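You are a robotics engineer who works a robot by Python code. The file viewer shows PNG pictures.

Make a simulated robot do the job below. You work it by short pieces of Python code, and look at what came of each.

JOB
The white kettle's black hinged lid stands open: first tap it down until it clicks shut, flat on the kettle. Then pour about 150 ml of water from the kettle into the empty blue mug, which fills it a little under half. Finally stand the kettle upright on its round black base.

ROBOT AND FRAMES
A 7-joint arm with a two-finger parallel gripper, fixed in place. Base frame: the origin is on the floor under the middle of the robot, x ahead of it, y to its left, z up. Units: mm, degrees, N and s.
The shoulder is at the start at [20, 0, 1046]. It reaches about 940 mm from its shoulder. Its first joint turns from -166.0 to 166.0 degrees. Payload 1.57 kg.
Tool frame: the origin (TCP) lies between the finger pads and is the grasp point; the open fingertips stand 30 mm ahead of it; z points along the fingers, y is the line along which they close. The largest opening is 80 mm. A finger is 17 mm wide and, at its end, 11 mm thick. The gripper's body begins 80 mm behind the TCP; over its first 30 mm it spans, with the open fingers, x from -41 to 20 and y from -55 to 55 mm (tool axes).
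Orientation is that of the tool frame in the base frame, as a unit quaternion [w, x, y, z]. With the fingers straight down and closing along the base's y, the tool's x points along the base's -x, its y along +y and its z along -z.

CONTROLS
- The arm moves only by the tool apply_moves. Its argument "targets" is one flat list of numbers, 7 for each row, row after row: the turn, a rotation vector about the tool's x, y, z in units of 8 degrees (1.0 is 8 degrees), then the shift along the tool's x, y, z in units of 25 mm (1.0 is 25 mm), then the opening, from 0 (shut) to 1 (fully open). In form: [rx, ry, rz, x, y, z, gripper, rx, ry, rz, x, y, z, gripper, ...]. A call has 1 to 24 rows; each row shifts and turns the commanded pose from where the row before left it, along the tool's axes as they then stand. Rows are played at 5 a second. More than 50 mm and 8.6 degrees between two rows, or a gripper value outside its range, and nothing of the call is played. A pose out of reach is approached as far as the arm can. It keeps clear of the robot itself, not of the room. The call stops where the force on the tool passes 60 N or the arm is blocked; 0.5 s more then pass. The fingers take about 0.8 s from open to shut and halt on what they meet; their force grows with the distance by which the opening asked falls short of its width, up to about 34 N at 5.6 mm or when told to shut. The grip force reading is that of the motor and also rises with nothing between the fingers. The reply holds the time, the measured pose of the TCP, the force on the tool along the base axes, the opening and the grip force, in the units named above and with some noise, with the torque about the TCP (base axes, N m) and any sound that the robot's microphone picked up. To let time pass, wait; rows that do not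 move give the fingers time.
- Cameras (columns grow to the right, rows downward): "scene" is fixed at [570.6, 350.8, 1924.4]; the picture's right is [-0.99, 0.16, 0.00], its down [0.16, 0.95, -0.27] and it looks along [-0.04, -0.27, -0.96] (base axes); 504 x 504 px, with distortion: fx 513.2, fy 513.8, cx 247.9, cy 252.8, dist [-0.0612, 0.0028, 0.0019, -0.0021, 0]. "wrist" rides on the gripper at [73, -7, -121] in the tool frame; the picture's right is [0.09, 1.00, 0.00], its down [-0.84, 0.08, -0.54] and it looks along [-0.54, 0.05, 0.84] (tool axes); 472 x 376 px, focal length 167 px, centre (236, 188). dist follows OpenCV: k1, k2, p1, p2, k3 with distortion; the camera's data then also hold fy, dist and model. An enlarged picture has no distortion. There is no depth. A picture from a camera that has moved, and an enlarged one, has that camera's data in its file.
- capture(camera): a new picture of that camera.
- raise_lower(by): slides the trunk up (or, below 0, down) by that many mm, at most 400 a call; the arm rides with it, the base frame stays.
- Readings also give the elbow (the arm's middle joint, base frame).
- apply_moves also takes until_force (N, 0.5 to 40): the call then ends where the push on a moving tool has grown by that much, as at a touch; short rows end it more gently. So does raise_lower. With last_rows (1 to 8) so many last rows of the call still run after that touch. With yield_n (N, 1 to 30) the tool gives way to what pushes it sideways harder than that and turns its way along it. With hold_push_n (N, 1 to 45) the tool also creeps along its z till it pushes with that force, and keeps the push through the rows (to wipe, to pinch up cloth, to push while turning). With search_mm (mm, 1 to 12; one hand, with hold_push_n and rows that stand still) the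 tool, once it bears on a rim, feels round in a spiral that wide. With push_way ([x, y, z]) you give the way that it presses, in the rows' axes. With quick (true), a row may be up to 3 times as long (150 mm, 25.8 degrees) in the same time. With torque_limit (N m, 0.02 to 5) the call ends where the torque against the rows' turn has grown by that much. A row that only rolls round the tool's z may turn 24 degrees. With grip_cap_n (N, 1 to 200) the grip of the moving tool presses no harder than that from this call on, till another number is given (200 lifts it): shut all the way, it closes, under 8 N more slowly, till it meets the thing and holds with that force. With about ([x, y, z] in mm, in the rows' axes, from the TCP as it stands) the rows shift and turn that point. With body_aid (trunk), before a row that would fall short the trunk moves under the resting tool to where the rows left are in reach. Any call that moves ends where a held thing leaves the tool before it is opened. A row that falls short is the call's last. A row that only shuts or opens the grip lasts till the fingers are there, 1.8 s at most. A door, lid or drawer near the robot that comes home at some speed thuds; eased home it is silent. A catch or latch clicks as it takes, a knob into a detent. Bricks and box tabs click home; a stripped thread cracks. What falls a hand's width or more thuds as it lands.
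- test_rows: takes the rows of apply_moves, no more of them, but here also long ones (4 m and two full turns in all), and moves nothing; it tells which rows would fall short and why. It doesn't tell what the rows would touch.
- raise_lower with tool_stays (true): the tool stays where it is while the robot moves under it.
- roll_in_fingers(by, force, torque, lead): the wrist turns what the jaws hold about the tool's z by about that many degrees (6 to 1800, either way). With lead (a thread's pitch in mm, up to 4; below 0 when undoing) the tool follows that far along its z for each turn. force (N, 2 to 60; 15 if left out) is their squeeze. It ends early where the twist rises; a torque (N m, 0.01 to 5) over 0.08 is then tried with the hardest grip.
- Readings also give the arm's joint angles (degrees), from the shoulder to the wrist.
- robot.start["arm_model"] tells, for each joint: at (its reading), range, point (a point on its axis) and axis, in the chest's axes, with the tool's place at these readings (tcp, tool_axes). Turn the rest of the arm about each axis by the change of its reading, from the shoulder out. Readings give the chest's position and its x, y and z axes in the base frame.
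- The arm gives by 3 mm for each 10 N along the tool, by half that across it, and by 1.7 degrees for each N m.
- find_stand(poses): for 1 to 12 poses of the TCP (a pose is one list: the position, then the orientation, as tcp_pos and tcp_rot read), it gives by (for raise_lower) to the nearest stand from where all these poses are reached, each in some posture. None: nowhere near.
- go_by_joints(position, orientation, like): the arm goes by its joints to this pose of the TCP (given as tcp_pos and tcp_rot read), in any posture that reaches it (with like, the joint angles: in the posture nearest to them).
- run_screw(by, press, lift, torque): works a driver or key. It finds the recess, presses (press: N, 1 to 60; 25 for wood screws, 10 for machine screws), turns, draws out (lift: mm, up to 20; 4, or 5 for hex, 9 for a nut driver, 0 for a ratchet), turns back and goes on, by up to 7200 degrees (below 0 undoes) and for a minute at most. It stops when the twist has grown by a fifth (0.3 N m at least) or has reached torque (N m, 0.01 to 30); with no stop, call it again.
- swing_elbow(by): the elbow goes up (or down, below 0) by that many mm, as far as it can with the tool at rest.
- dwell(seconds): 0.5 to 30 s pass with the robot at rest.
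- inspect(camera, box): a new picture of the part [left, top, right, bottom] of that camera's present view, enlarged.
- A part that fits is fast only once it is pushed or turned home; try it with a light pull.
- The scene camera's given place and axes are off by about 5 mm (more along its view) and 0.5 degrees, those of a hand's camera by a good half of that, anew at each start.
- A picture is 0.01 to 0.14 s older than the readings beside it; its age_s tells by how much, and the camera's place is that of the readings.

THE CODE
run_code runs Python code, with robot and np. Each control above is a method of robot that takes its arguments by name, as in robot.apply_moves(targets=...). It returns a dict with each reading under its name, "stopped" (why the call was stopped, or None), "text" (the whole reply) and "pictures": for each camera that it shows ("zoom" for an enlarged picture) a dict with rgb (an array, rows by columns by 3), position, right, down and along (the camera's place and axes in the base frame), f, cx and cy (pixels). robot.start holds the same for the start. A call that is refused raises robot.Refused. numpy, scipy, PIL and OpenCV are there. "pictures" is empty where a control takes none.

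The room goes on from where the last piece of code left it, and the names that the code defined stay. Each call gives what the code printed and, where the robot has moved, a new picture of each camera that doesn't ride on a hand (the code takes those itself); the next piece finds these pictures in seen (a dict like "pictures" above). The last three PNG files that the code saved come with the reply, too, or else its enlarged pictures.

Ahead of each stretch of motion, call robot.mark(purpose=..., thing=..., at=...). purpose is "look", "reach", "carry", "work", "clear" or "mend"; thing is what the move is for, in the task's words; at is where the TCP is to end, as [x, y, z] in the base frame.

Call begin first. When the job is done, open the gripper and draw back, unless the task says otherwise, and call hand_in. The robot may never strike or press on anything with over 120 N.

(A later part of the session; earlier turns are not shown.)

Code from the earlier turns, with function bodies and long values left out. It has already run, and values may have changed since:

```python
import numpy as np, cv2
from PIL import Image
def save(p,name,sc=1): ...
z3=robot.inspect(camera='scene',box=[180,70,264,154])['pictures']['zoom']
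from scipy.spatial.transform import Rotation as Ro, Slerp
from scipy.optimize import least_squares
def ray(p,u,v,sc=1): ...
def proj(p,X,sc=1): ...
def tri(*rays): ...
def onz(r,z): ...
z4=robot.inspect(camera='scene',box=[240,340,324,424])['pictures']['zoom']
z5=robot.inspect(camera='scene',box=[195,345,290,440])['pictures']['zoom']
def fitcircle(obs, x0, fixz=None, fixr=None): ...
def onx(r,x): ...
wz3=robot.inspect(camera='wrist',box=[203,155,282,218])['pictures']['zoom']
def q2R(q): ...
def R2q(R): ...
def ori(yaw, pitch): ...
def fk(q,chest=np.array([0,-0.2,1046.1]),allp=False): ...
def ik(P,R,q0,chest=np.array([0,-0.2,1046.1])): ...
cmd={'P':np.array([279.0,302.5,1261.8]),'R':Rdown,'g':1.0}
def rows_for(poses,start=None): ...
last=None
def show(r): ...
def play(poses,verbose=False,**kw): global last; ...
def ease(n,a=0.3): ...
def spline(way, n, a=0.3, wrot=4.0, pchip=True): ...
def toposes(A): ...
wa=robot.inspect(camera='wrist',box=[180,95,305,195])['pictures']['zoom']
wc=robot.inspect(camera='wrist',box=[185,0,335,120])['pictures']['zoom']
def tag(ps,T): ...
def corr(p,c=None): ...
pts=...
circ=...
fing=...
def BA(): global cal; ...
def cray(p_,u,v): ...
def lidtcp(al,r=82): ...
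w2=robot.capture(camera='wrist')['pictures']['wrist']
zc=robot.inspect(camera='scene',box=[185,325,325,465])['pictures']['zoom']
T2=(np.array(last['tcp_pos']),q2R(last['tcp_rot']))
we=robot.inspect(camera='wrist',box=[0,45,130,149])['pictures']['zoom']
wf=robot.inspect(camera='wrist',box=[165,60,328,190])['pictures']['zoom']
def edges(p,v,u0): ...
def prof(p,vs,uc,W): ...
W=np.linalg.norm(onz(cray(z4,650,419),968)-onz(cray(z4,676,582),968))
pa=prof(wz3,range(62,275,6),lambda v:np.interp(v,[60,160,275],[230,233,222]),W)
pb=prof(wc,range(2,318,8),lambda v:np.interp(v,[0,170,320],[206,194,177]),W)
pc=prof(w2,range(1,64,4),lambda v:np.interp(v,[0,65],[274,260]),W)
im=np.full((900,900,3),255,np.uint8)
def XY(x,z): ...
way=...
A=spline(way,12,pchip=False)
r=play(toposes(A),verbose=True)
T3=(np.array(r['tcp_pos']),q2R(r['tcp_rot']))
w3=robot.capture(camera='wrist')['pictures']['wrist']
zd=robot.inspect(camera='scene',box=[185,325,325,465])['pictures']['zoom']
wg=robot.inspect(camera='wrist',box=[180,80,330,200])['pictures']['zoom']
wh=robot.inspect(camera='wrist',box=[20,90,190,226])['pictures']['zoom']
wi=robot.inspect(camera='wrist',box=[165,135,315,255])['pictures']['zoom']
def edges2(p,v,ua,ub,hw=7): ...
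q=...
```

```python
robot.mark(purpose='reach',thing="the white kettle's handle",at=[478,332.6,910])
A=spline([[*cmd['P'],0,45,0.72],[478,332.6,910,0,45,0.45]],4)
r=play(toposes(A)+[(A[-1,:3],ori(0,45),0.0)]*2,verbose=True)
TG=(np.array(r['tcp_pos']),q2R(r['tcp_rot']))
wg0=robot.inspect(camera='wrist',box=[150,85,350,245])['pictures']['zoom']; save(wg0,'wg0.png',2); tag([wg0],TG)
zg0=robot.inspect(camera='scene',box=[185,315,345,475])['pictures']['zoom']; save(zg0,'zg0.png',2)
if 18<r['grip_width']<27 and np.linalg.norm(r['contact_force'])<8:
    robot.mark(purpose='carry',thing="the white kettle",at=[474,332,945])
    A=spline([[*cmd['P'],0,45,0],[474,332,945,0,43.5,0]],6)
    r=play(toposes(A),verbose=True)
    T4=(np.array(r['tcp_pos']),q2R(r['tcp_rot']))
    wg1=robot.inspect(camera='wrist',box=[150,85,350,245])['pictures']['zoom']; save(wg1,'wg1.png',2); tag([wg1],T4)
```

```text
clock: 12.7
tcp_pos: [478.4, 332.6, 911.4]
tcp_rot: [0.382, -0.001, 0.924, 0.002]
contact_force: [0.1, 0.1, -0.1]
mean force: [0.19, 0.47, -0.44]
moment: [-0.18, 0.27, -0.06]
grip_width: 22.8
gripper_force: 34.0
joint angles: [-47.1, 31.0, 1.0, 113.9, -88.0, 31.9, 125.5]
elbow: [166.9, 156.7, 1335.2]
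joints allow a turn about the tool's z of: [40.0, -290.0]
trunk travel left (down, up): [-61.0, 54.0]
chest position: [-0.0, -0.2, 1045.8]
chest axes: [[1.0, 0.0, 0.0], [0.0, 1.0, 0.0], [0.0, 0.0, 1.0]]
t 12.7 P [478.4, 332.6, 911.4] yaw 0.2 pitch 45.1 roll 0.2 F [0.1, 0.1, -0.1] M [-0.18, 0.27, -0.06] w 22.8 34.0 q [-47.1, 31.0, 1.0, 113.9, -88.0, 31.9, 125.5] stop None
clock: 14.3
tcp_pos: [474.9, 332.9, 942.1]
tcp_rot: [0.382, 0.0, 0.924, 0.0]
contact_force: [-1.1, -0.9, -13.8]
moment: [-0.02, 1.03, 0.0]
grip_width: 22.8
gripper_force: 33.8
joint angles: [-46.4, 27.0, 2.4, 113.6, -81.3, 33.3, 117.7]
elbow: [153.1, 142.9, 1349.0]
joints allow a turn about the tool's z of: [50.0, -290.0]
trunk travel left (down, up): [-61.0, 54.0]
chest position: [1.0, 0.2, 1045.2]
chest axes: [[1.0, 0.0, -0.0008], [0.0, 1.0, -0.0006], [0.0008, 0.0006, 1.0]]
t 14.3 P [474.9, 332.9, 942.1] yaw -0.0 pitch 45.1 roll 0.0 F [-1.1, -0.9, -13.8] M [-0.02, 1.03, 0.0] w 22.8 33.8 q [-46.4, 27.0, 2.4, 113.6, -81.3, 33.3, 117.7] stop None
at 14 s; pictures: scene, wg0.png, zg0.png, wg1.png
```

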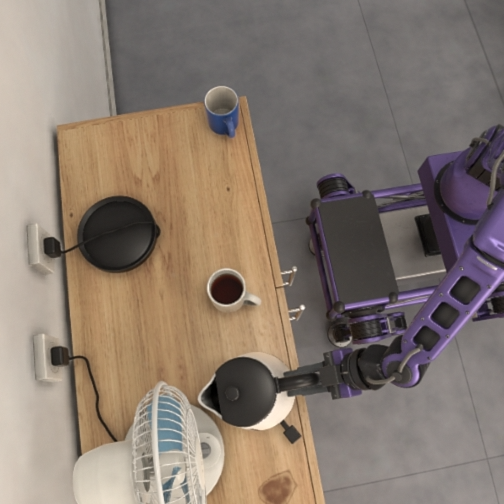

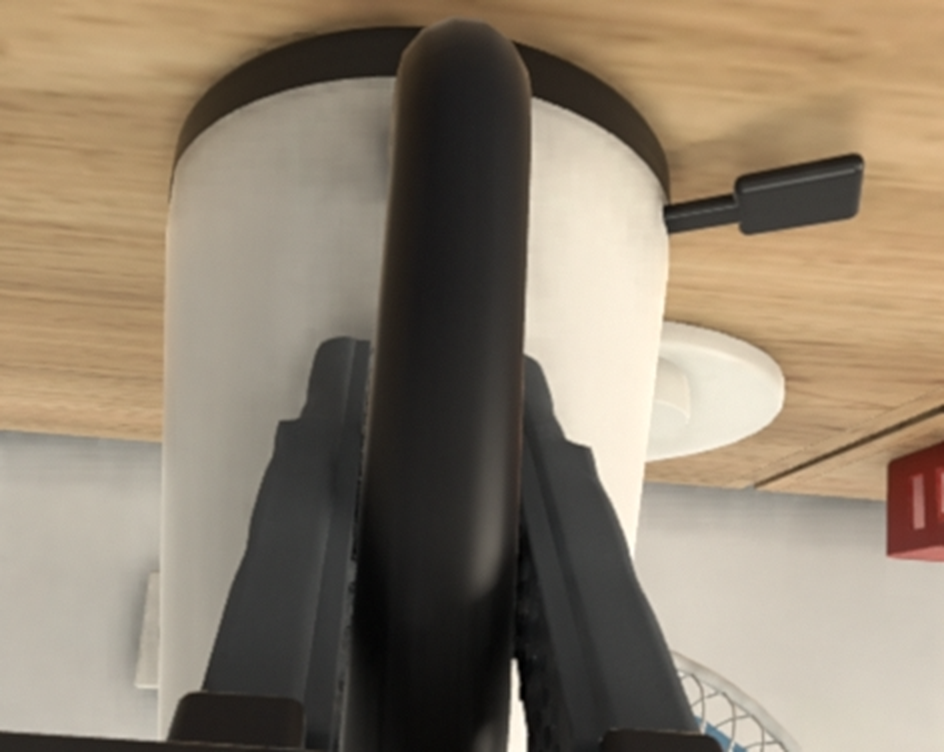

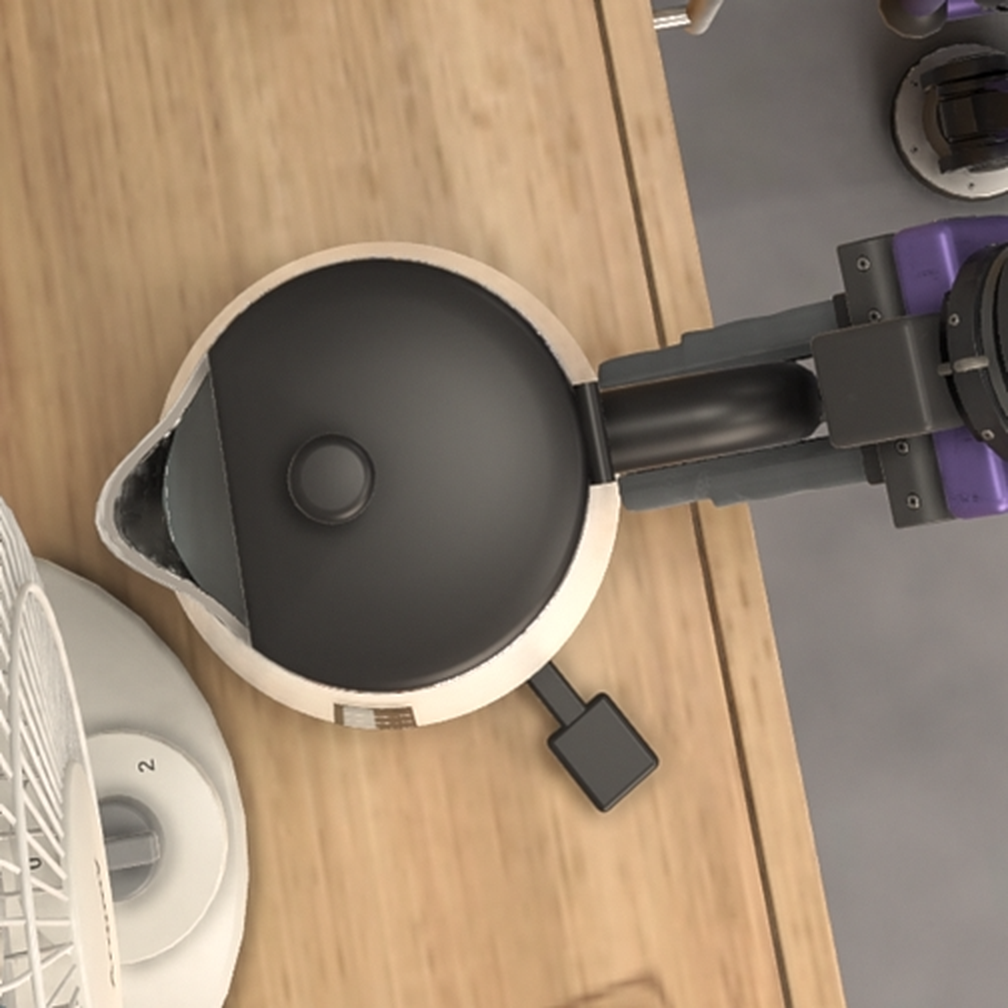

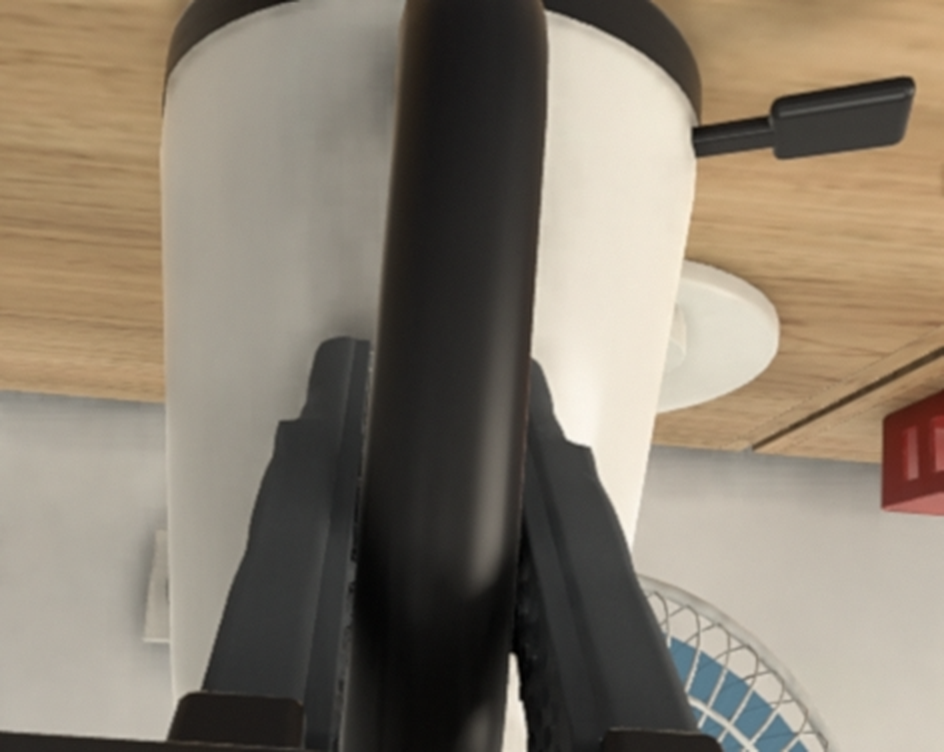

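```python
r=robot.inspect(camera='scene',box=[185,315,345,475]); zg1=r['pictures']['zoom']; save(zg1,'zg1.png',2); print(r['text'])
r=robot.dwell(seconds=1.0); print(r['text']); show(r)
wg2=robot.inspect(camera='wrist',box=[150,85,350,245])['pictures']['zoom']; save(wg2,'wg2.png',2)
w4=robot.capture(camera='wrist')['pictures']['wrist']; save(w4,'w4.png',2)
T4=(np.array(r['tcp_pos']),q2R(r['tcp_rot'])); tag([wg2,w4],T4)
```

```text
3.10 times; it has an f, cx and cy of its own
clock: 15.3
tcp_pos: [475.1, 333.0, 942.3]
tcp_rot: [0.382, 0.0, 0.924, 0.0]
contact_force: [0.5, 0.0, -13.5]
mean force: [0.04, 0.27, -13.66]
moment: [0.03, 1.0, 0.0]
grip_width: 22.8
gripper_force: 33.9
joint angles: [-46.4, 27.0, 2.4, 113.5, -81.2, 33.3, 117.6]
elbow: [153.1, 142.9, 1349.0]
trunk travel left (down, up): [-61.0, 54.0]
chest position: [1.0, 0.2, 1045.3]
chest axes: [[1.0, 0.0, -0.0008], [0.0, 1.0, -0.0005], [0.0008, 0.0005, 1.0]]
t 15.3 P [475.1, 333.0, 942.3] yaw -0.0 pitch 45.1 roll 0.0 F [0.5, 0.0, -13.5] M [0.03, 1.0, 0.0] w 22.8 33.9 q [-46.4, 27.0, 2.4, 113.5, -81.2, 33.3, 117.6] stop None
at 15 s; pictures: scene, zg1.png, wg2.png, w4.png
```

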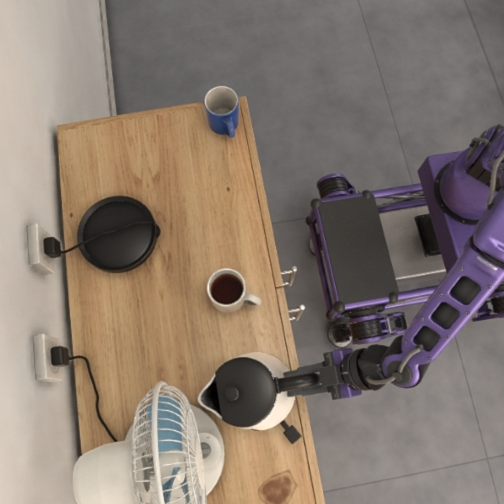

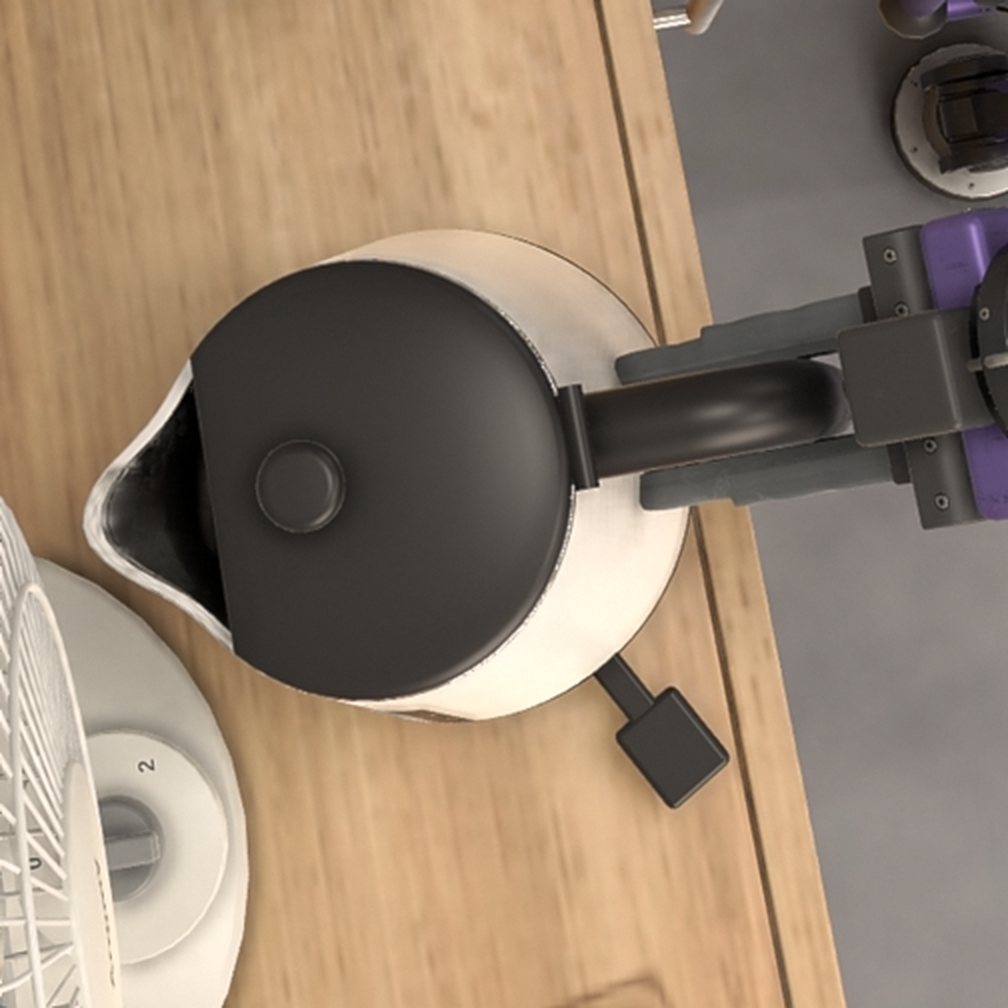

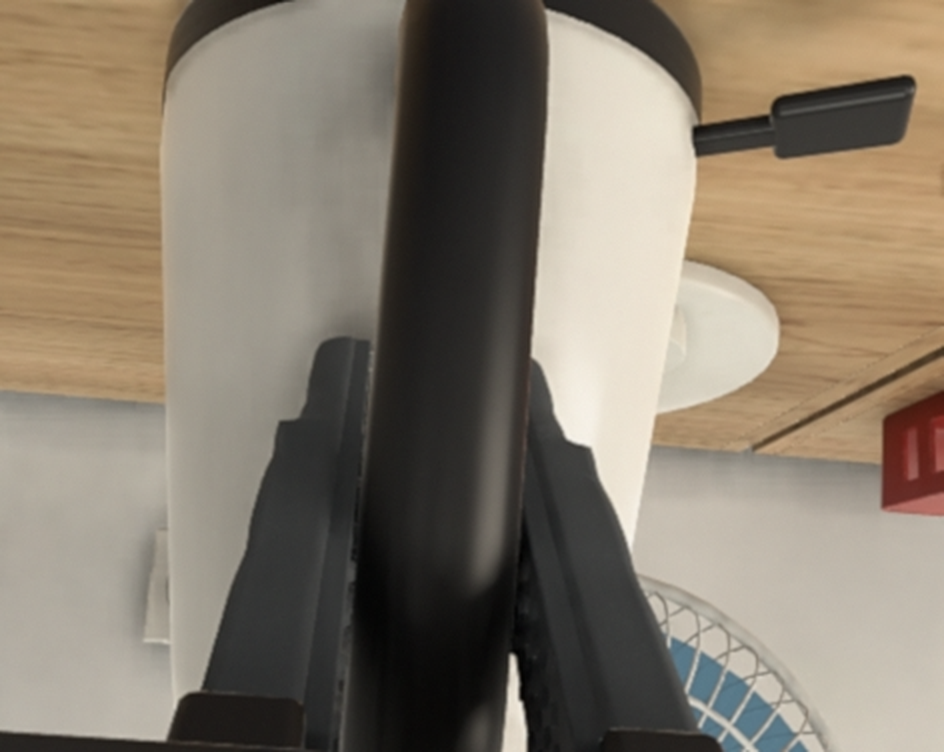

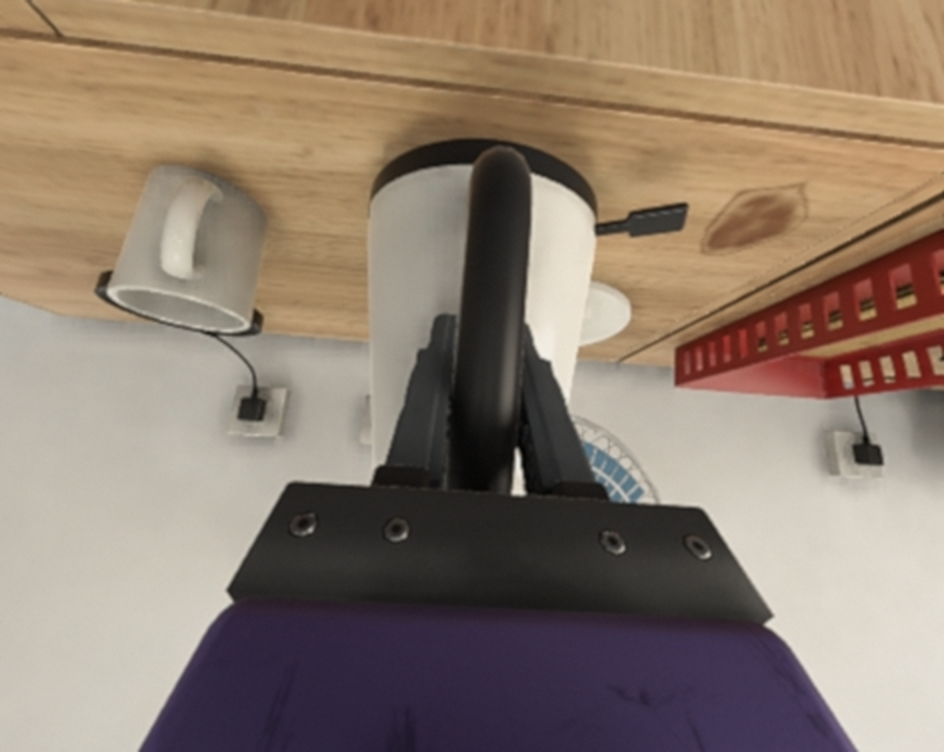

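```python
pts['switch']+=[(wg,828,270),(wg0,801,200)]
pts['hingeL']=[(zd,670,367),(wa,376,129),(wf,387,188),(wz3,390,591)]
pts['hingeR']=[(zd,690,482),(wa,533,144),(wf,693,217),(wz3,503,600)]
pts['backcorner']+=[(wh,75,402),(we,15,507)]
circ['white']+=[(wh,u,v) for u,v in [(243,388),(608,465),(550,475),(400,452),(300,426),(300,376),(450,395),(560,428)]]
circ['base']+=[(we,u,v) for u,v in [(59,228),(150,345),(300,446),(500,531),(740,583),(849,540),(130,189),(300,211),(500,276),(700,383)]]
fing+=[(zd,T3,-1,-1,58.4,753,297),(zd,T3,-1,1,58.4,797,522),(zc,T2,-1,-1,45.4,312,381),(zc,T2,-1,1,45.4,343,579)]
G=BA()
kr=[cray(z5,u,v) for u,v in [(540,119),(400,146),(280,235),(680,147),(740,185),(540,857),(400,828),(300,760),(700,818),(800,738)]]
zr=G['hinge'][2]-3
KR=fitcircle(kr,[580,340,zr,70],fixz=zr)[0]; print('rim',KR)
kb=[cray(wg,u,v) for u,v in [(100,167),(160,111),(250,73),(360,62),(500,82),(580,119),(650,185)]]+[cray(wz3,u,v) for u,v in [(215,280),(260,228),(330,189),(400,176),(520,196),(580,237)]]
print('bottom',fitcircle(kb,[576,332,795,77]))
# kettle frame: origin bottom centre
K0=np.array([KR[0],KR[1],796.5])
KM={'spout':onz(cray(zg0,96,518),zr),'lidL':onz(cray(zg0,208,352),zr+3),'lidR':onz(cray(zg0,251,646),zr+3),'knob':onz(cray(zg0,331,479),zr+23),
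    'hL':G['hingeL'],'hR':G['hingeR'],'sw':G['switch']}
KM={k:v-K0 for k,v in KM.items()}; print({k:v.round(1).tolist() for k,v in KM.items()})
def kpose(obs,x0,bottom=()):
    rs=[(k,cray(p_,u,v)) for k,p_,u,v in obs]; rb=[cray(*b) for b in bottom]
    def res(x):
        R=Ro.from_euler('ZYX',x[3:],degrees=True); out=[]
        for k,(o,d) in rs:
            e=x[:3]+R.apply(KM[k])-o; out+=list(e-d*(e@d))
        for o,d in rb:
            o=R.inv().apply(o-x[:3]); d=R.inv().apply(d); P=o-d*o[2]/d[2]; out.append((np.hypot(*P[:2])-77)*abs(d[2]))
        return out
    r=least_squares(res,x0); return r.x.round(2),np.abs(r.fun).max().round(1)
kp=kpose([('spout',zg1,84,524),('lidL',zg1,191,359),('lidR',zg1,235,653),('knob',zg1,301,486),('hL',zg1,570,386),('hR',zg1,588,488),('sw',zg1,673,747),('sw',wg2,844,122)],[560,332,810,0,8,0],[(w4,u,v) for u,v in [(400,154),(440,141),(470,138),(540,151),(580,176)]])
print(kp)
Rk=Ro.from_euler('ZYX',kp[0][3:],degrees=True); print('front bottom edge',kp[0][:3]+Rk.apply([77,0,0]))
print('tip corner in kettle',Rk.inv().apply(T4[0]+T4[1].apply([-8.5,0,30])-kp[0][:3]),'tcp',Rk.inv().apply(T4[0]-kp[0][:3]))
a=cv2.cvtColor(wg1['rgb'],cv2.COLOR_RGB2GRAY)[25:90,350:470].astype(np.float32);b=cv2.cvtColor(wg2['rgb'],cv2.COLOR_RGB2GRAY)[25:90,350:470].astype(np.float32)
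for g in(a,b):
    m=np.clip((130-g)/50,0,1); yy,xx=np.mgrid[:g.shape[0],:g.shape[1]]; print((m*xx).sum()/m.sum(),(m*yy).sum()/m.sum())
```

```text
cost 26.46909396822685 cal [-1.24 -2.88  0.6  -0.3  -0.33 -0.36 -2.21 -4.26  0.07  0.07 -0.07 -0.08] [8.63 0.74]
switch [521.2 429.  821.9] [0.8 0.6 0.9]
knob [ 504.1  331.9 1073.3] [0.7 0.5 0.8]
hinge [514.9 332.2 996.8] [2.9 0.6 2.7]
lidc [ 529.7  373.1 1099. ] [1.8 0.7 1. ]
corner [ 457.  -377.7  793.9] [1.3 3.3 3.9]
backcorner [ 936.  -378.4  795.3] [2.7 3.1 2.4]
hingeL [515.4 318.4 996.5] [0.7 0.4 0.9]
hingeR [515.6 346.5 996.2] [0.7 0.5 0.9]
blue [ 524.7 -314.2  889.9   39.8] [1.2 2.4 2.9 0.5]
white [582.5 121.3 892.8  39.9] [0.7 0.6 0.7 0.3]
base [809.7 -62.9 819.7  89.7] [1.2 1.  1.3 0.3]
finger res [[-0.3, 0.7, 0.0], [-0.4, 0.0, 0.2], [0.1, -0.1, -0.0], [0.1, -0.4, -0.0], [0.7, -0.4, 1.8], [0.8, -0.4, 1.6], [-1.4, 0.1, -0.6], [-1.6, 0.3, -0.6], [0.4, 0.0, 0.2], [-0.6, 0.3, -0.2], [0.2, -0.1, -0.0], [0.4, 0.3, -0.0], [-0.1, -0.7, 0.0], [-0.0, -0.3, -0.0]]
rim [576.4 332.5 993.8  59.6]
bottom (array([573.6, 332.2, 803.3,  76.4]), np.float64(0.51))
{'spout': [81.7, -1.1, 197.3], 'lidL': [43.4, -40.6, 200.3], 'lidR': [43.9, 40.1, 200.3], 'knob': [14.2, 0.1, 220.3], 'hL': [-61.0, -14.1, 200.0], 'hR': [-60.8, 14.0, 199.7], 'sw': [-55.2, 96.5, 25.4]}
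(array([ 5.5222e+02,  3.3299e+02,  8.1408e+02,  4.5000e-01,  8.3900e+00,
       -8.0000e-02]), np.float64(1.8))
front bottom edge [628.39358225 333.58827822 802.84490184]
tip corner in kettle [-65.86619554   0.25614986 104.48847306] tcp [-95.00084372   0.45429019 115.59626384]
58.988134610243705 35.532869224699425
59.14693046840519 35.045514380856154
at 15 s; pictures: none, as the robot has not moved
```

```python
def swpos(p):
    g=cv2.cvtColor(p['rgb'],cv2.COLOR_RGB2GRAY).astype(np.float32)[0:110,385:472]
    m=np.clip((110-g)/40,0,1); yy,xx=np.mgrid[:g.shape[0],:g.shape[1]]; return round(float((m*xx).sum()/m.sum()),2),round(float((m*yy).sum()/m.sum()),2)
def gripview(name=None):
    p=robot.inspect(camera='wrist',box=[150,85,350,245])['pictures']['zoom']; tag([p],(np.array(last['tcp_pos']),q2R(last['tcp_rot'])))
    if name: save(p,name,2)
    return p
print(swpos(wg1),swpos(wg2),swpos(gripview()))
A=spline([[*cmd['P'],0,43.5,0],[458,328,1010,0,43.5,0],[445,300,1068,0,43.5,0]],9,a=0.4,pchip=False)
robot.mark(purpose='carry',thing="the white kettle",at=[445,300,1068])
r=play(toposes(A))
wg3=gripview('wg3.png'); print(swpos(wg3))
```

```text
(34.75, 58.89) (35.04, 58.42) (34.95, 58.47)
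t 18.3 P [445.2, 299.5, 1065.7] yaw -0.2 pitch 43.9 roll -0.1 F [0.0, -1.2, -14.8] M [-0.04, 1.02, 0.01] w 22.8 34.0 q [-43.4, 9.2, 6.0, 116.2, -62.8, 38.9, 94.9] stop None
(37.51, 60.97)
at 18 s; pictures: scene, wg3.png
```

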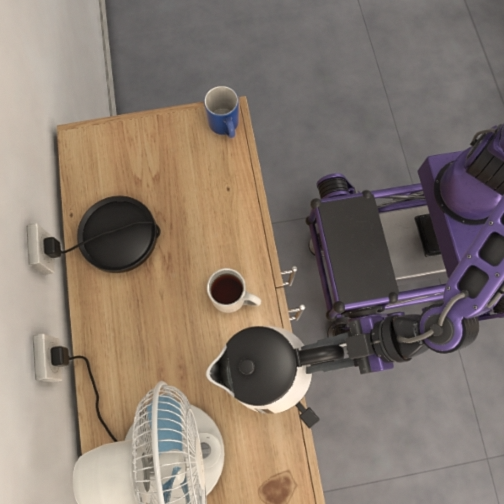

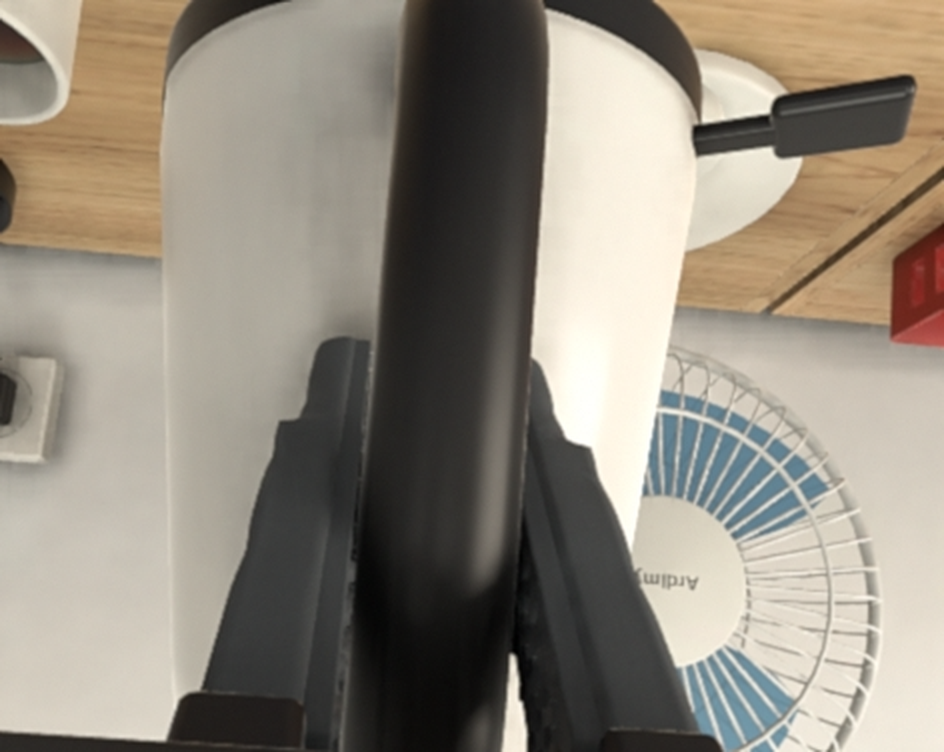

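```python
# kettle pose in the tool frame
RkT=T4[1].inv()*Rk; PkT=T4[1].inv().apply(kp[0][:3]-T4[0])
def kettle(P,R): return np.array(P)+R.apply(PkT),R*RkT
def kpt(P,R,X):
    o,Rr=kettle(P,R); return o+Rr.apply(X)
spT=PkT+RkT.apply(KM['spout']); print('spout in tool',spT)
g=np.mgrid[-76:77:2.,-76:77:2.,13:198:2.].reshape(3,-1).T
def cavity(rb,rt): return g[np.hypot(g[:,0],g[:,1])<rb+(rt-rb)*(g[:,2]-13)/184]
for name,C,lip in[('frustum,tip',cavity(75,57),79),('frustum,rim',cavity(75,57),57),('cyl57',cavity(57,57),57),('cyl66',cavity(66,66),66)]:
    out=[]
    for th in range(35,95,5):
        t=np.radians(th); h=-C[:,0]*np.sin(t)+C[:,2]*np.cos(t); out.append((th,int((h<-lip*np.sin(t)+197*np.cos(t)).sum()*8/1000)))
    print(name,out)
MUG=G['blue'][:3].copy(); YAW=15.
fw=np.array([np.cos(np.radians(YAW)),np.sin(np.radians(YAW)),0]); lf=np.array([-fw[1],fw[0],0])
def pourpose(th,f,h,l=0):
    R=ori(YAW,th+36.7); return MUG+f*fw+l*lf+[0,0,h]-R.apply(spT),R
for th in(40,50,60,70,80,88): print(th,pourpose(th,-20,28)[0].round(0))
ang=np.radians(np.arange(0,360,10))
KS=np.array([[r_*np.cos(a),r_*np.sin(a),z] for z in np.linspace(0,200,21) for r_ in [min(78,78-(z-25)*18.5/172)] for a in ang]+[[82,0,197],[72,0,172],[-64,112,22],[0,0,0],[40,0,0],[-125,0,40]])
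def clear(P,R):
    X=kpt(P,R,KS); out=[]
    for c,rad,top in((G['white'],42,894),(MUG,41,891),(MUG+[0,50,0],25,882)):
        dr=np.hypot(X[:,0]-c[0],X[:,1]-c[1])-rad; dz=X[:,2]-top; out.append(np.hypot(np.maximum(dr,0),np.maximum(dz,0)).min())
    out.append(np.hypot(np.maximum(455-X[:,0],0),np.maximum(X[:,2]-797,0)).min())
    return np.round(out)
Pe,Re=pourpose(36,-45,70); print(Pe)
way=[[*cmd['P'],0,43.5,0],[425,130,1075,3,44,0],[385,-80,1062,8,48,0],[330,-270,1035,13,59,0],[*(Pe+[0,0,2.5]),YAW,36+36.7-0.5,0]]
A=spline(way,24,a=0.3,pchip=False)
q=last['joint angles']
for (P,R,_),a in zip(toposes(A),A):
    q,e=ik(P,R,q); print(a.round(0),clear(P,R),q,e)
print(robot.test_rows(targets=rows_for(toposes(A)))['text'])
for th,f,h in[(45,-33,52),(55,-24,38),(65,-20,28),(75,-18,22),(85,-18,20),(90,-18,20)]:
    P,R=pourpose(th,f,h); q,e=ik(P,R,q); print(th,P.round(0),clear(P,R),q,e)
print(robot.test_rows(targets=rows_for(toposes(A[2::3])+[(*pourpose(th,-20,30),0) for th in(45,55,65,75,80,85,88,92)]))['text'])
```

```text
spout in tool [-1.71094522e+02  2.64062233e-02  9.28857813e+01]
frustum,tip [(35, 1913), (40, 1766), (45, 1588), (50, 1362), (55, 1094), (60, 832), (65, 600), (70, 396), (75, 228), (80, 98), (85, 18), (90, 0)]
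frustum,rim [(35, 2098), (40, 1996), (45, 1872), (50, 1716), (55, 1512), (60, 1264), (65, 1020), (70, 787), (75, 577), (80, 387), (85, 221), (90, 87)]
cyl57 [(35, 1486), (40, 1405), (45, 1311), (50, 1199), (55, 1062), (60, 885), (65, 690), (70, 502), (75, 333), (80, 185), (85, 67), (90, 0)]
cyl66 [(35, 1889), (40, 1765), (45, 1633), (50, 1448), (55, 1237), (60, 994), (65, 760), (70, 549), (75, 358), (80, 196), (85, 69), (90, 0)]
40 [ 324. -368.  969.]
50 [ 335. -365. 1001.]
60 [ 352. -361. 1030.]
70 [ 373. -355. 1056.]
80 [ 398. -348. 1078.]
88 [ 421. -342. 1092.]
[ 296.80874484 -375.31053796  997.71245342]
[ 445.  296. 1068.    0.   44.    0.] [ 78. 494. 461. 136.] [-43.2   8.5   5.7 117.  -63.5  38.4  95.2] 0.0
[ 443.  283. 1069.    0.   44.    0.] [ 70. 482. 449. 137.] [-42.5   6.9   5.2 118.9 -63.7  37.1  94.6] 0.0
[4.41e+02 2.63e+02 1.07e+03 1.00e+00 4.40e+01 0.00e+00] [ 59. 462. 430. 138.] [-41.3   4.4   4.3 121.7 -64.   35.1  93.5] 0.0
[4.380e+02 2.370e+02 1.072e+03 1.000e+00 4.400e+01 0.000e+00] [ 49. 437. 405. 139.] [-39.7   1.1   2.8 125.3 -64.2  32.3  91.5] 0.0
[ 435.  205. 1073.    2.   44.    0.] [ 46. 407. 374. 141.] [-37.9  -2.7   0.6 129.1 -64.   28.9  88.3] 0.0
[ 430.  170. 1075.    2.   44.    0.] [ 45. 373. 341. 142.] [-36.1  -6.8  -2.5 133.  -63.2  25.2  83.4] 0.0
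[ 425.  132. 1075.    3.   44.    0.] [ 44. 337. 305. 141.] [-34.9 -10.8  -7.2 136.5 -61.1  21.4  76.2] 0.0
[ 420.   95. 1074.    4.   44.    0.] [ 43. 301. 270. 140.] [-35.5 -14.7 -14.  139.4 -57.7  18.4  66.7] 0.0
[ 414.   57. 1073.    5.   45.    0.] [ 40. 265. 235. 137.] [-38.7 -18.6 -23.4 141.5 -53.9  16.8  55.8] 0.0
[ 407.   20. 1070.    5.   45.    0.] [ 42. 230. 200. 133.] [-43.4 -23.2 -34.  142.8 -51.2  17.2  45.2] 0.0
[ 399.  -18. 1068.    6.   46.    0.] [ 61. 196. 166. 128.] [-47.7 -28.7 -43.7 143.2 -50.1  19.4  35.7] 0.0
[ 391.  -55. 1064.    7.   47.    0.] [ 91. 162. 134. 122.] [-50.6 -34.9 -51.5 142.7 -49.9  23.2  26.9] 0.0
[ 382.  -92. 1061.    8.   48.    0.] [125. 130. 103. 116.] [-52.1 -41.3 -57.4 141.3 -49.8  28.1  18.6] 0.0
[ 372. -129. 1057.    9.   50.    0.] [161. 100.  76. 109.] [-52.6 -47.2 -61.8 139.  -49.5  33.6  10.6] 0.0
[ 362. -165. 1053.   10.   51.    0.] [198.  74.  54. 101.] [-52.6 -52.1 -65.2 135.9 -49.1  39.3   3.1] 0.0
[ 351. -200. 1049.   11.   53.    0.] [234.  54.  40.  91.] [-52.6 -55.8 -68.2 132.3 -48.7  44.9  -3.8] 0.0
[ 341. -235. 1043.   12.   56.    0.] [271.  42.  37.  80.] [-52.9 -58.3 -71.  128.1 -48.4  50.2 -10. ] 0.0
[ 330. -268. 1035.   13.   59.    0.] [307.  38.  45.  67.] [-53.6 -59.8 -73.8 123.8 -48.5  55.1 -15.3] 0.0
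[ 321. -299. 1027.   14.   62.    0.] [338.  41.  58.  59.] [-54.8 -60.4 -76.7 119.5 -49.   59.5 -19.7] 0.0
[ 313. -325. 1018.   14.   65.    0.] [363.  47.  71.  60.] [-56.2 -60.6 -79.5 115.7 -49.7  63.1 -23.1] 0.0
[ 306. -346. 1011.   14.   68.    0.] [382.  52.  82.  67.] [-57.7 -60.6 -81.9 112.4 -50.6  66.  -25.7] 0.0
[ 301. -362. 1005.   15.   70.    0.] [396.  57.  90.  72.] [-58.9 -60.6 -83.7 109.9 -51.4  68.  -27.6] 0.0
[ 298. -372. 1001.   15.   72.    0.] [404.  60.  95.  75.] [-59.7 -60.6 -84.9 108.3 -51.9  69.2 -28.7] 0.0
[ 297. -375. 1000.   15.   72.    0.] [406.  61.  95.  76.] [-59.9 -60.6 -85.2 107.8 -52.   69.6 -29.1] 0.0
every row is in reach
45 [ 316. -370. 1009.] [393.  43.  72.  79.] [-68.6 -55.4 -88.8 103.1 -52.3  76.  -25.5] 0.0
55 [ 339. -364. 1026.] [383.  32.  57.  87.] [-79.3 -51.5 -93.5  96.1 -52.5  85.1 -23. ] 0.0
65 [ 362. -358. 1044.] [376.  26.  48.  97.] [-91.  -49.9 -99.1  87.7 -53.7  95.5 -21.6] 0.0
75 [ 387. -351. 1061.] [369.  21.  43. 109.] [-103.6  -50.6 -105.1   77.4  -56.2  106.9  -21.6] 0.0
85 [ 414. -344. 1079.] [364.  19.  42. 113.] [-118.9  -49.5 -119.7   65.   -55.1  115.   -26.6] 0.0
90 [ 428. -340. 1087.] [361.  19.  42. 113.] [-132.1  -46.5 -141.3   57.6  -46.9  115.   -34.2] 0.0
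every row is in reach
at 18 s; pictures: scene
```

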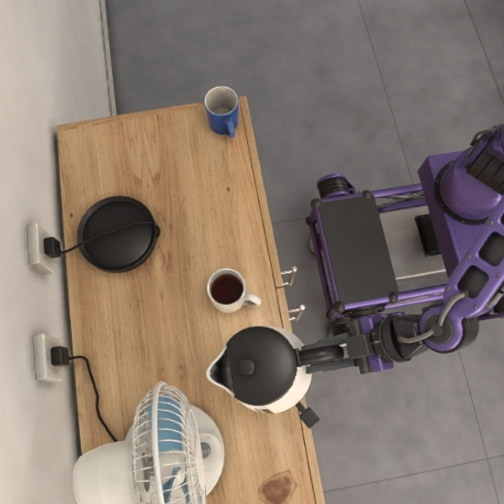

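```python
YAW=12.
fw=np.array([np.cos(np.radians(YAW)),np.sin(np.radians(YAW)),0]); lf=np.array([-fw[1],fw[0],0])
Pe,Re=pourpose(38,-42,68); print(Pe)
way=[[*cmd['P'],0,43.5,0],[432,130,1092,2,47,0],[398,-80,1092,6,54,0],[340,-270,1050,10,63,0],[*(Pe+[0,0,2.5]),YAW,38+36.7-0.3,0]]
A=spline(way,24,a=0.3,pchip=False)
q=last['joint angles']
for (P,R,_),a in zip(toposes(A),A):
    q,e=ik(P,R,q); print(a.round(0).tolist(),clear(P,R),q,e)
print(robot.test_rows(targets=rows_for(toposes(A)))['text'])
print(robot.test_rows(targets=rows_for(toposes(A[2::3])+[(*pourpose(th,-15,25),0) for th in(45,55,65,75,80,85,88)]))['text'])
```

```text
[ 298.26211687 -362.37570173 1002.35439861]
[445.0, 296.0, 1069.0, 0.0, 44.0, 0.0] [ 78. 494. 461. 136.] [-43.2   8.5   5.8 116.9 -63.3  38.5  94.9] 0.0
[444.0, 283.0, 1071.0, 0.0, 44.0, 0.0] [ 71. 482. 449. 138.] [-42.3   6.9   5.3 118.4 -62.7  37.3  93.6] 0.0
[443.0, 264.0, 1074.0, 0.0, 44.0, 0.0] [ 61. 463. 430. 140.] [-41.    4.4   4.4 120.7 -61.7  35.5  91.1] 0.0
[441.0, 238.0, 1078.0, 1.0, 45.0, 0.0] [ 53. 438. 406. 143.] [-39.3   1.2   2.9 123.5 -59.9  33.2  87.1] 0.0
[439.0, 207.0, 1083.0, 1.0, 45.0, 0.0] [ 51. 408. 376. 146.] [-37.6  -2.6   0.5 126.4 -56.9  30.4  81.1] 0.0
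[436.0, 172.0, 1087.0, 1.0, 46.0, 0.0] [ 52. 375. 343. 148.] [-36.4  -6.5  -3.3 129.2 -52.5  27.8  72.8] 0.0
[432.0, 135.0, 1092.0, 2.0, 47.0, 0.0] [ 53. 340. 309. 150.] [-36.5 -10.4  -8.9 131.5 -47.   25.8  62.3] 0.0
[428.0, 97.0, 1095.0, 3.0, 48.0, 0.0] [ 53. 305. 275. 150.] [-38.3 -14.  -16.3 133.2 -41.3  25.   51. ] 0.0
[424.0, 60.0, 1096.0, 3.0, 49.0, 0.0] [ 52. 270. 241. 149.] [-41.2 -17.6 -24.6 134.3 -36.7  25.4  40.2] 0.0
[418.0, 23.0, 1097.0, 4.0, 50.0, 0.0] [ 56. 236. 207. 147.] [-44.2 -21.3 -32.8 134.7 -33.8  27.   30.6] 0.0
[411.0, -14.0, 1096.0, 5.0, 52.0, 0.0] [ 73. 202. 174. 143.] [-46.7 -25.1 -40.4 134.6 -32.5  29.2  22.4] 0.0
[404.0, -51.0, 1094.0, 5.0, 53.0, 0.0] [100. 168. 143. 138.] [-48.6 -29.  -47.2 134.  -32.2  32.   15.2] 0.0
[396.0, -88.0, 1091.0, 6.0, 54.0, 0.0] [131. 136. 112. 132.] [-49.9 -32.8 -53.1 132.9 -32.7  35.    8.7] 0.0
[387.0, -125.0, 1087.0, 7.0, 55.0, 0.0] [165. 106.  85. 124.] [-50.8 -36.5 -58.4 131.3 -33.6  38.2   2.7] 0.0
[377.0, -162.0, 1080.0, 8.0, 57.0, 0.0] [201.  78.  61. 116.] [-51.4 -39.9 -63.3 129.4 -34.8  41.5  -2.9] 0.0
[366.0, -197.0, 1073.0, 8.0, 58.0, 0.0] [236.  56.  44. 105.] [-52.  -43.  -67.7 126.9 -36.   44.9  -8.2] 0.0
[355.0, -231.0, 1063.0, 9.0, 60.0, 0.0] [271.  42.  39.  92.] [-52.7 -45.5 -71.9 124.1 -37.2  48.5 -13.1] 0.0
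[343.0, -263.0, 1053.0, 10.0, 62.0, 0.0] [305.  37.  44.  77.] [-53.7 -47.4 -75.9 121.1 -38.5  52.1 -17.6] 0.0
[331.0, -292.0, 1041.0, 10.0, 65.0, 0.0] [335.  40.  56.  66.] [-54.9 -48.6 -79.7 118.1 -39.9  55.5 -21.3] 0.0
[320.0, -316.0, 1029.0, 11.0, 68.0, 0.0] [359.  46.  69.  65.] [-56.3 -49.4 -83.1 115.3 -41.3  58.5 -24.2] 0.0
[311.0, -336.0, 1019.0, 11.0, 71.0, 0.0] [377.  52.  80.  71.] [-57.7 -50.  -86.  112.9 -42.6  60.9 -26.5] 0.0
[304.0, -351.0, 1011.0, 12.0, 73.0, 0.0] [390.  56.  88.  76.] [-58.8 -50.4 -88.2 111.1 -43.7  62.6 -28.1] 0.0
[300.0, -359.0, 1006.0, 12.0, 74.0, 0.0] [397.  59.  91.  79.] [-59.6 -50.6 -89.5 110.  -44.4  63.7 -29. ] 0.0
[298.0, -362.0, 1005.0, 12.0, 74.0, 0.0] [399.  60.  91.  81.] [-59.8 -50.7 -89.9 109.6 -44.6  64.  -29.3] 0.0
every row is in reach
every row is in reach
at 18 s; pictures: scene
```

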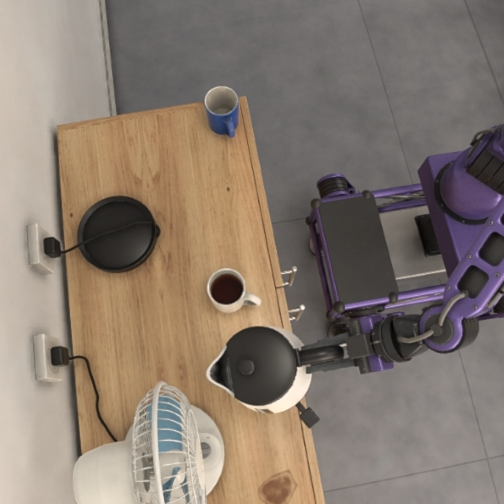

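```python
robot.mark(purpose='carry',thing="the white kettle, to the empty blue mug",at=[float(v) for v in A[-1,:3].round(0)])
r=play(toposes(A),verbose=True)
T5=(np.array(r['tcp_pos']),q2R(r['tcp_rot']))
wg4=gripview('wg4.png')
w5=robot.capture(camera='wrist')['pictures']['wrist']; save(w5,'w5.png',2); tag([w5],T5)
zp=robot.inspect(camera='scene',box=[190,0,360,170])['pictures']['zoom']; save(zp,'zp.png',2)
print(kpt(*T5,KM['spout']))
```

```text
clock: 25.4
tcp_pos: [299.4, -362.1, 1004.3]
tcp_rot: [0.141, -0.104, 0.985, 0.012]
contact_force: [0.5, -0.5, -13.4]
moment: [-0.1, 0.55, -0.01]
grip_width: 22.8
gripper_force: 34.1
joint angles: [115.0, 80.2, 110.2, 110.3, -70.1, 89.1, -12.4]
elbow: [-99.3, -335.5, 1119.6]
joints allow a turn about the tool's z of: [240.0, -160.0]
trunk travel left (down, up): [-61.0, 54.0]
chest position: [0.5, -0.8, 1046.3]
chest axes: [[1.0, 0.0, -0.0005], [0.0, 1.0, 0.0006], [0.0005, -0.0006, 1.0]]
t 25.4 P [299.4, -362.1, 1004.3] yaw 12.0 pitch 73.7 roll -0.3 F [0.5, -0.5, -13.4] M [-0.1, 0.55, -0.01] w 22.8 34.1 q [115.0, 80.2, 110.2, 110.3, -70.1, 89.1, -12.4] stop None
[ 485.53784975 -322.72128631  963.03109775]
at 25 s; pictures: scene, wg4.png, w5.png, zp.png
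```

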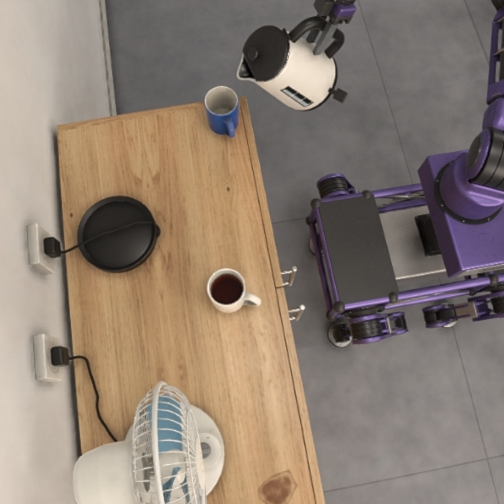

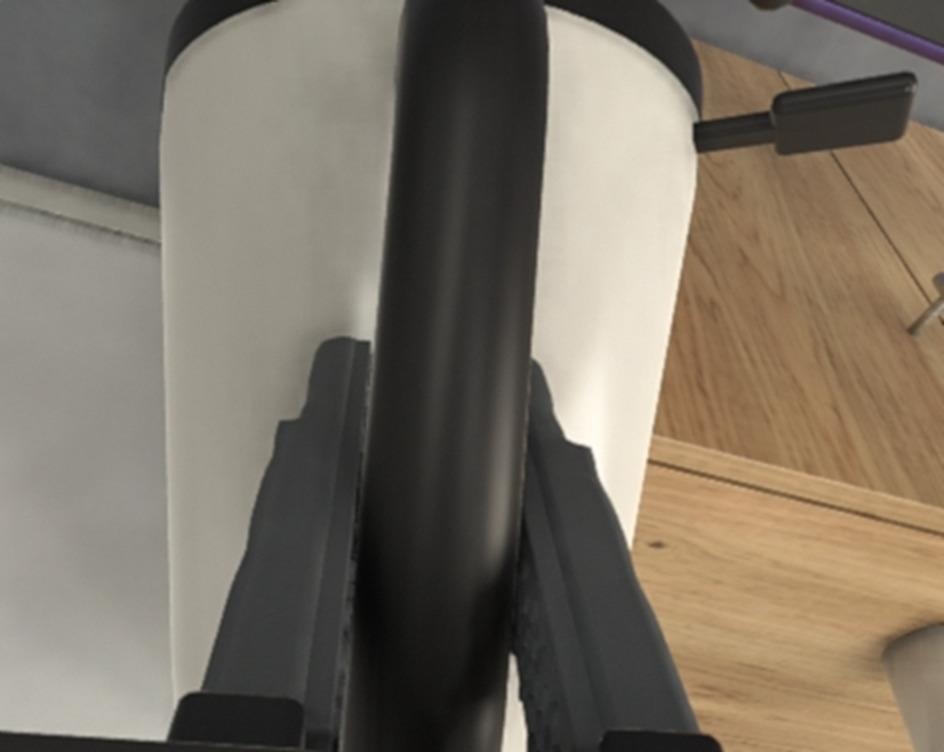

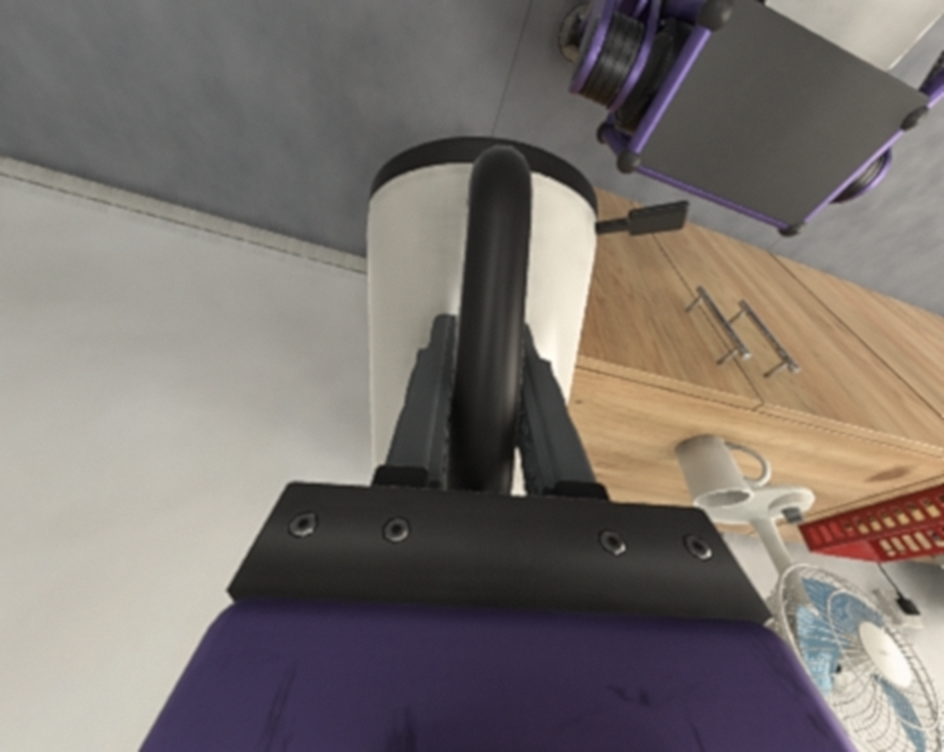

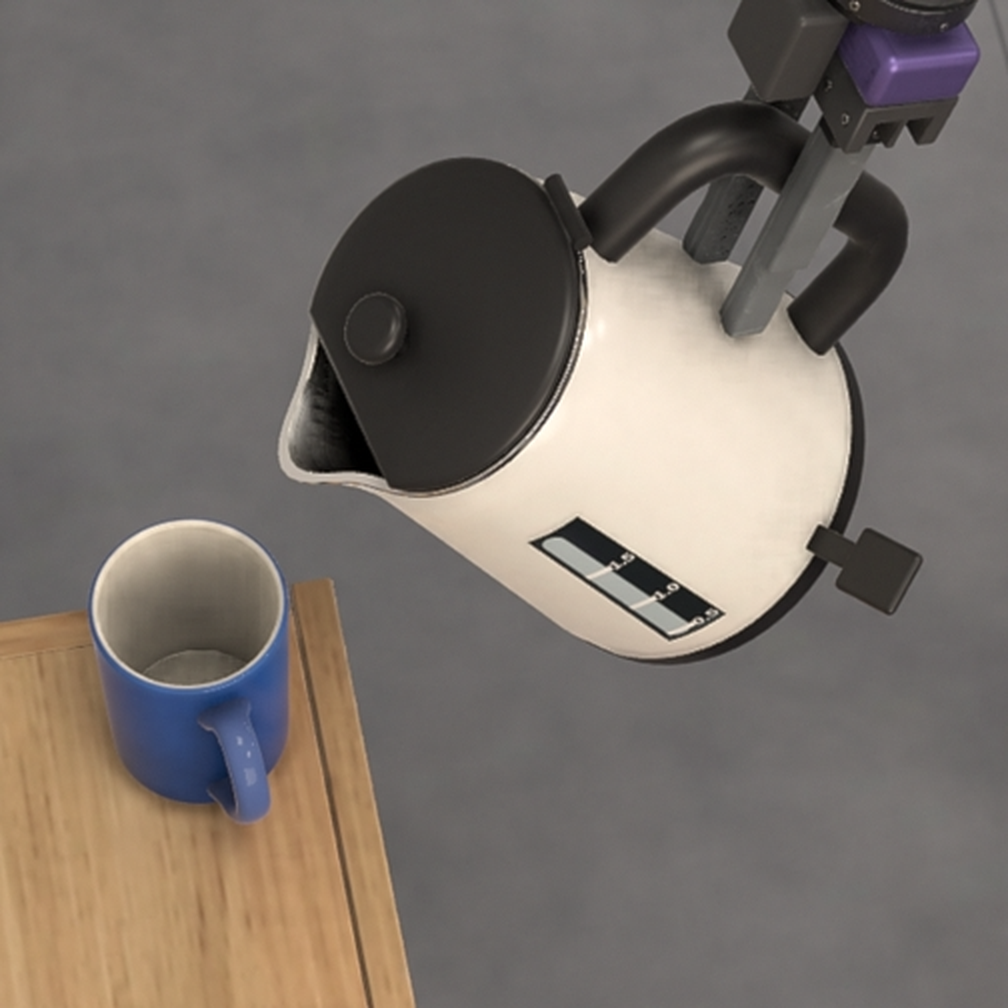

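```python
r=robot.dwell(seconds=2.0); last=r; print(r['mean force']); show(r)
T5=(np.array(r['tcp_pos']),q2R(r['tcp_rot']))
zq=robot.inspect(camera='scene',box=[265,50,349,134])['pictures']['zoom']; save(zq,'zq.png',2)
q=corr(zp)
for k,v in KM.items(): print(k,proj(q,kpt(*T5,v),2).round(0))
for sx in(-8.6,8.6): print(proj(q,T5[0]+T5[1].apply([sx,-12.1,30]),2).round(0))
kp5=kpose([('spout',zp,280,462),('lidL',zp,310,313),('lidR',zp,387,487),('knob',zp,376,329),('hL',zp,553,178),('hR',zp,584,246),('sw',zp,877,571),('sw',wg4,845,118)],np.r_[kettle(*T5)[0],12,37,0],[(w5,u,v) for u,v in [(400,153),(440,139),(470,136),(540,149),(580,174)]])
print(kp5,kettle(*T5)[0],kettle(*T5)[1].as_euler('ZYX',degrees=True))
MB=[186,66,270,150]
m0=robot.inspect(camera='scene',box=MB)['pictures']['zoom']
def circle(c,r_,z,a0=0,a1=360,n=60):
    a=np.radians(np.linspace(a0,a1,n)); return np.stack([c[0]+r_*np.cos(a),c[1]+r_*np.sin(a),np.full(n,z)],1)
def overlay(p,Xs,name,sc=2):
    im=np.array(Image.fromarray(p['rgb']).resize((p['rgb'].shape[1]*sc,p['rgb'].shape[0]*sc),Image.LANCZOS)); q=corr(p)
    for X,c in Xs:
        for u,v in proj(q,X,sc): cv2.circle(im,(int(round(u)),int(round(v))),1,c,-1)
    Image.fromarray(im).save(name)
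print('inner rim',fitcircle([cray(z3,u,v) for u,v in [(500,536),(420,521),(350,476),(600,508),(660,450),(684,370),(308,380)]],[524,-314,890,36],fixz=890))
for z in(799,802,805): print('inner floor',fitcircle([cray(z3,u,v) for u,v in [(402,511),(440,481),(480,467),(520,463),(570,470),(614,489)]],[524,-314,z,35],fixz=z))
print('outer bottom',fitcircle([cray(z3,u,v) for u,v in [(352,680),(390,735),(450,768),(520,778),(680,695),(699,650)]],[524,-314,799,39],fixz=799))
overlay(m0,[(circle(MUG,39.8,890),(255,0,0)),(circle(MUG,36.5,890),(0,255,0)),(circle(MUG,36,803),(255,255,0))],'m0.png')
```

```text
[0.03, -0.26, -13.74]
t 27.4 P [299.5, -362.1, 1004.8] yaw 12.0 pitch 74.4 roll 0.3 F [0.6, 0.6, -13.2] M [-0.15, 0.53, 0.03] w 22.8 33.8 q [114.6, 79.8, 109.9, 109.6, -69.5, 89.7, -12.5] stop None
spout [[278. 464.]]
lidL [[308. 312.]]
lidR [[389. 486.]]
knob [[376. 329.]]
hL [[550. 175.]]
hR [[582. 237.]]
sw [[880. 564.]]
[[692. 262.]]
[[731. 257.]]
(array([ 3.0374e+02, -3.6180e+02,  8.5157e+02,  1.1900e+01,  3.7380e+01,
       -1.4000e-01]), np.float64(3.5)) [ 303.78388673 -360.33193091  855.24604604] [12.79780848 37.66498131  0.60940948]
inner rim (array([ 524.4, -314.7,  890. ,   36.6]), np.float64(0.17))
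inner floor (array([ 524.5, -317.5,  799. ,   33. ]), np.float64(0.16))
inner floor (array([ 524.6, -315.7,  802. ,   32.9]), np.float64(0.16))
inner floor (array([ 524.8, -313.9,  805. ,   32.8]), np.float64(0.16))
outer bottom (array([ 524.6, -314.5,  799. ,   38.3]), np.float64(0.23))
at 27 s; pictures: scene, zq.png, m0.png
```

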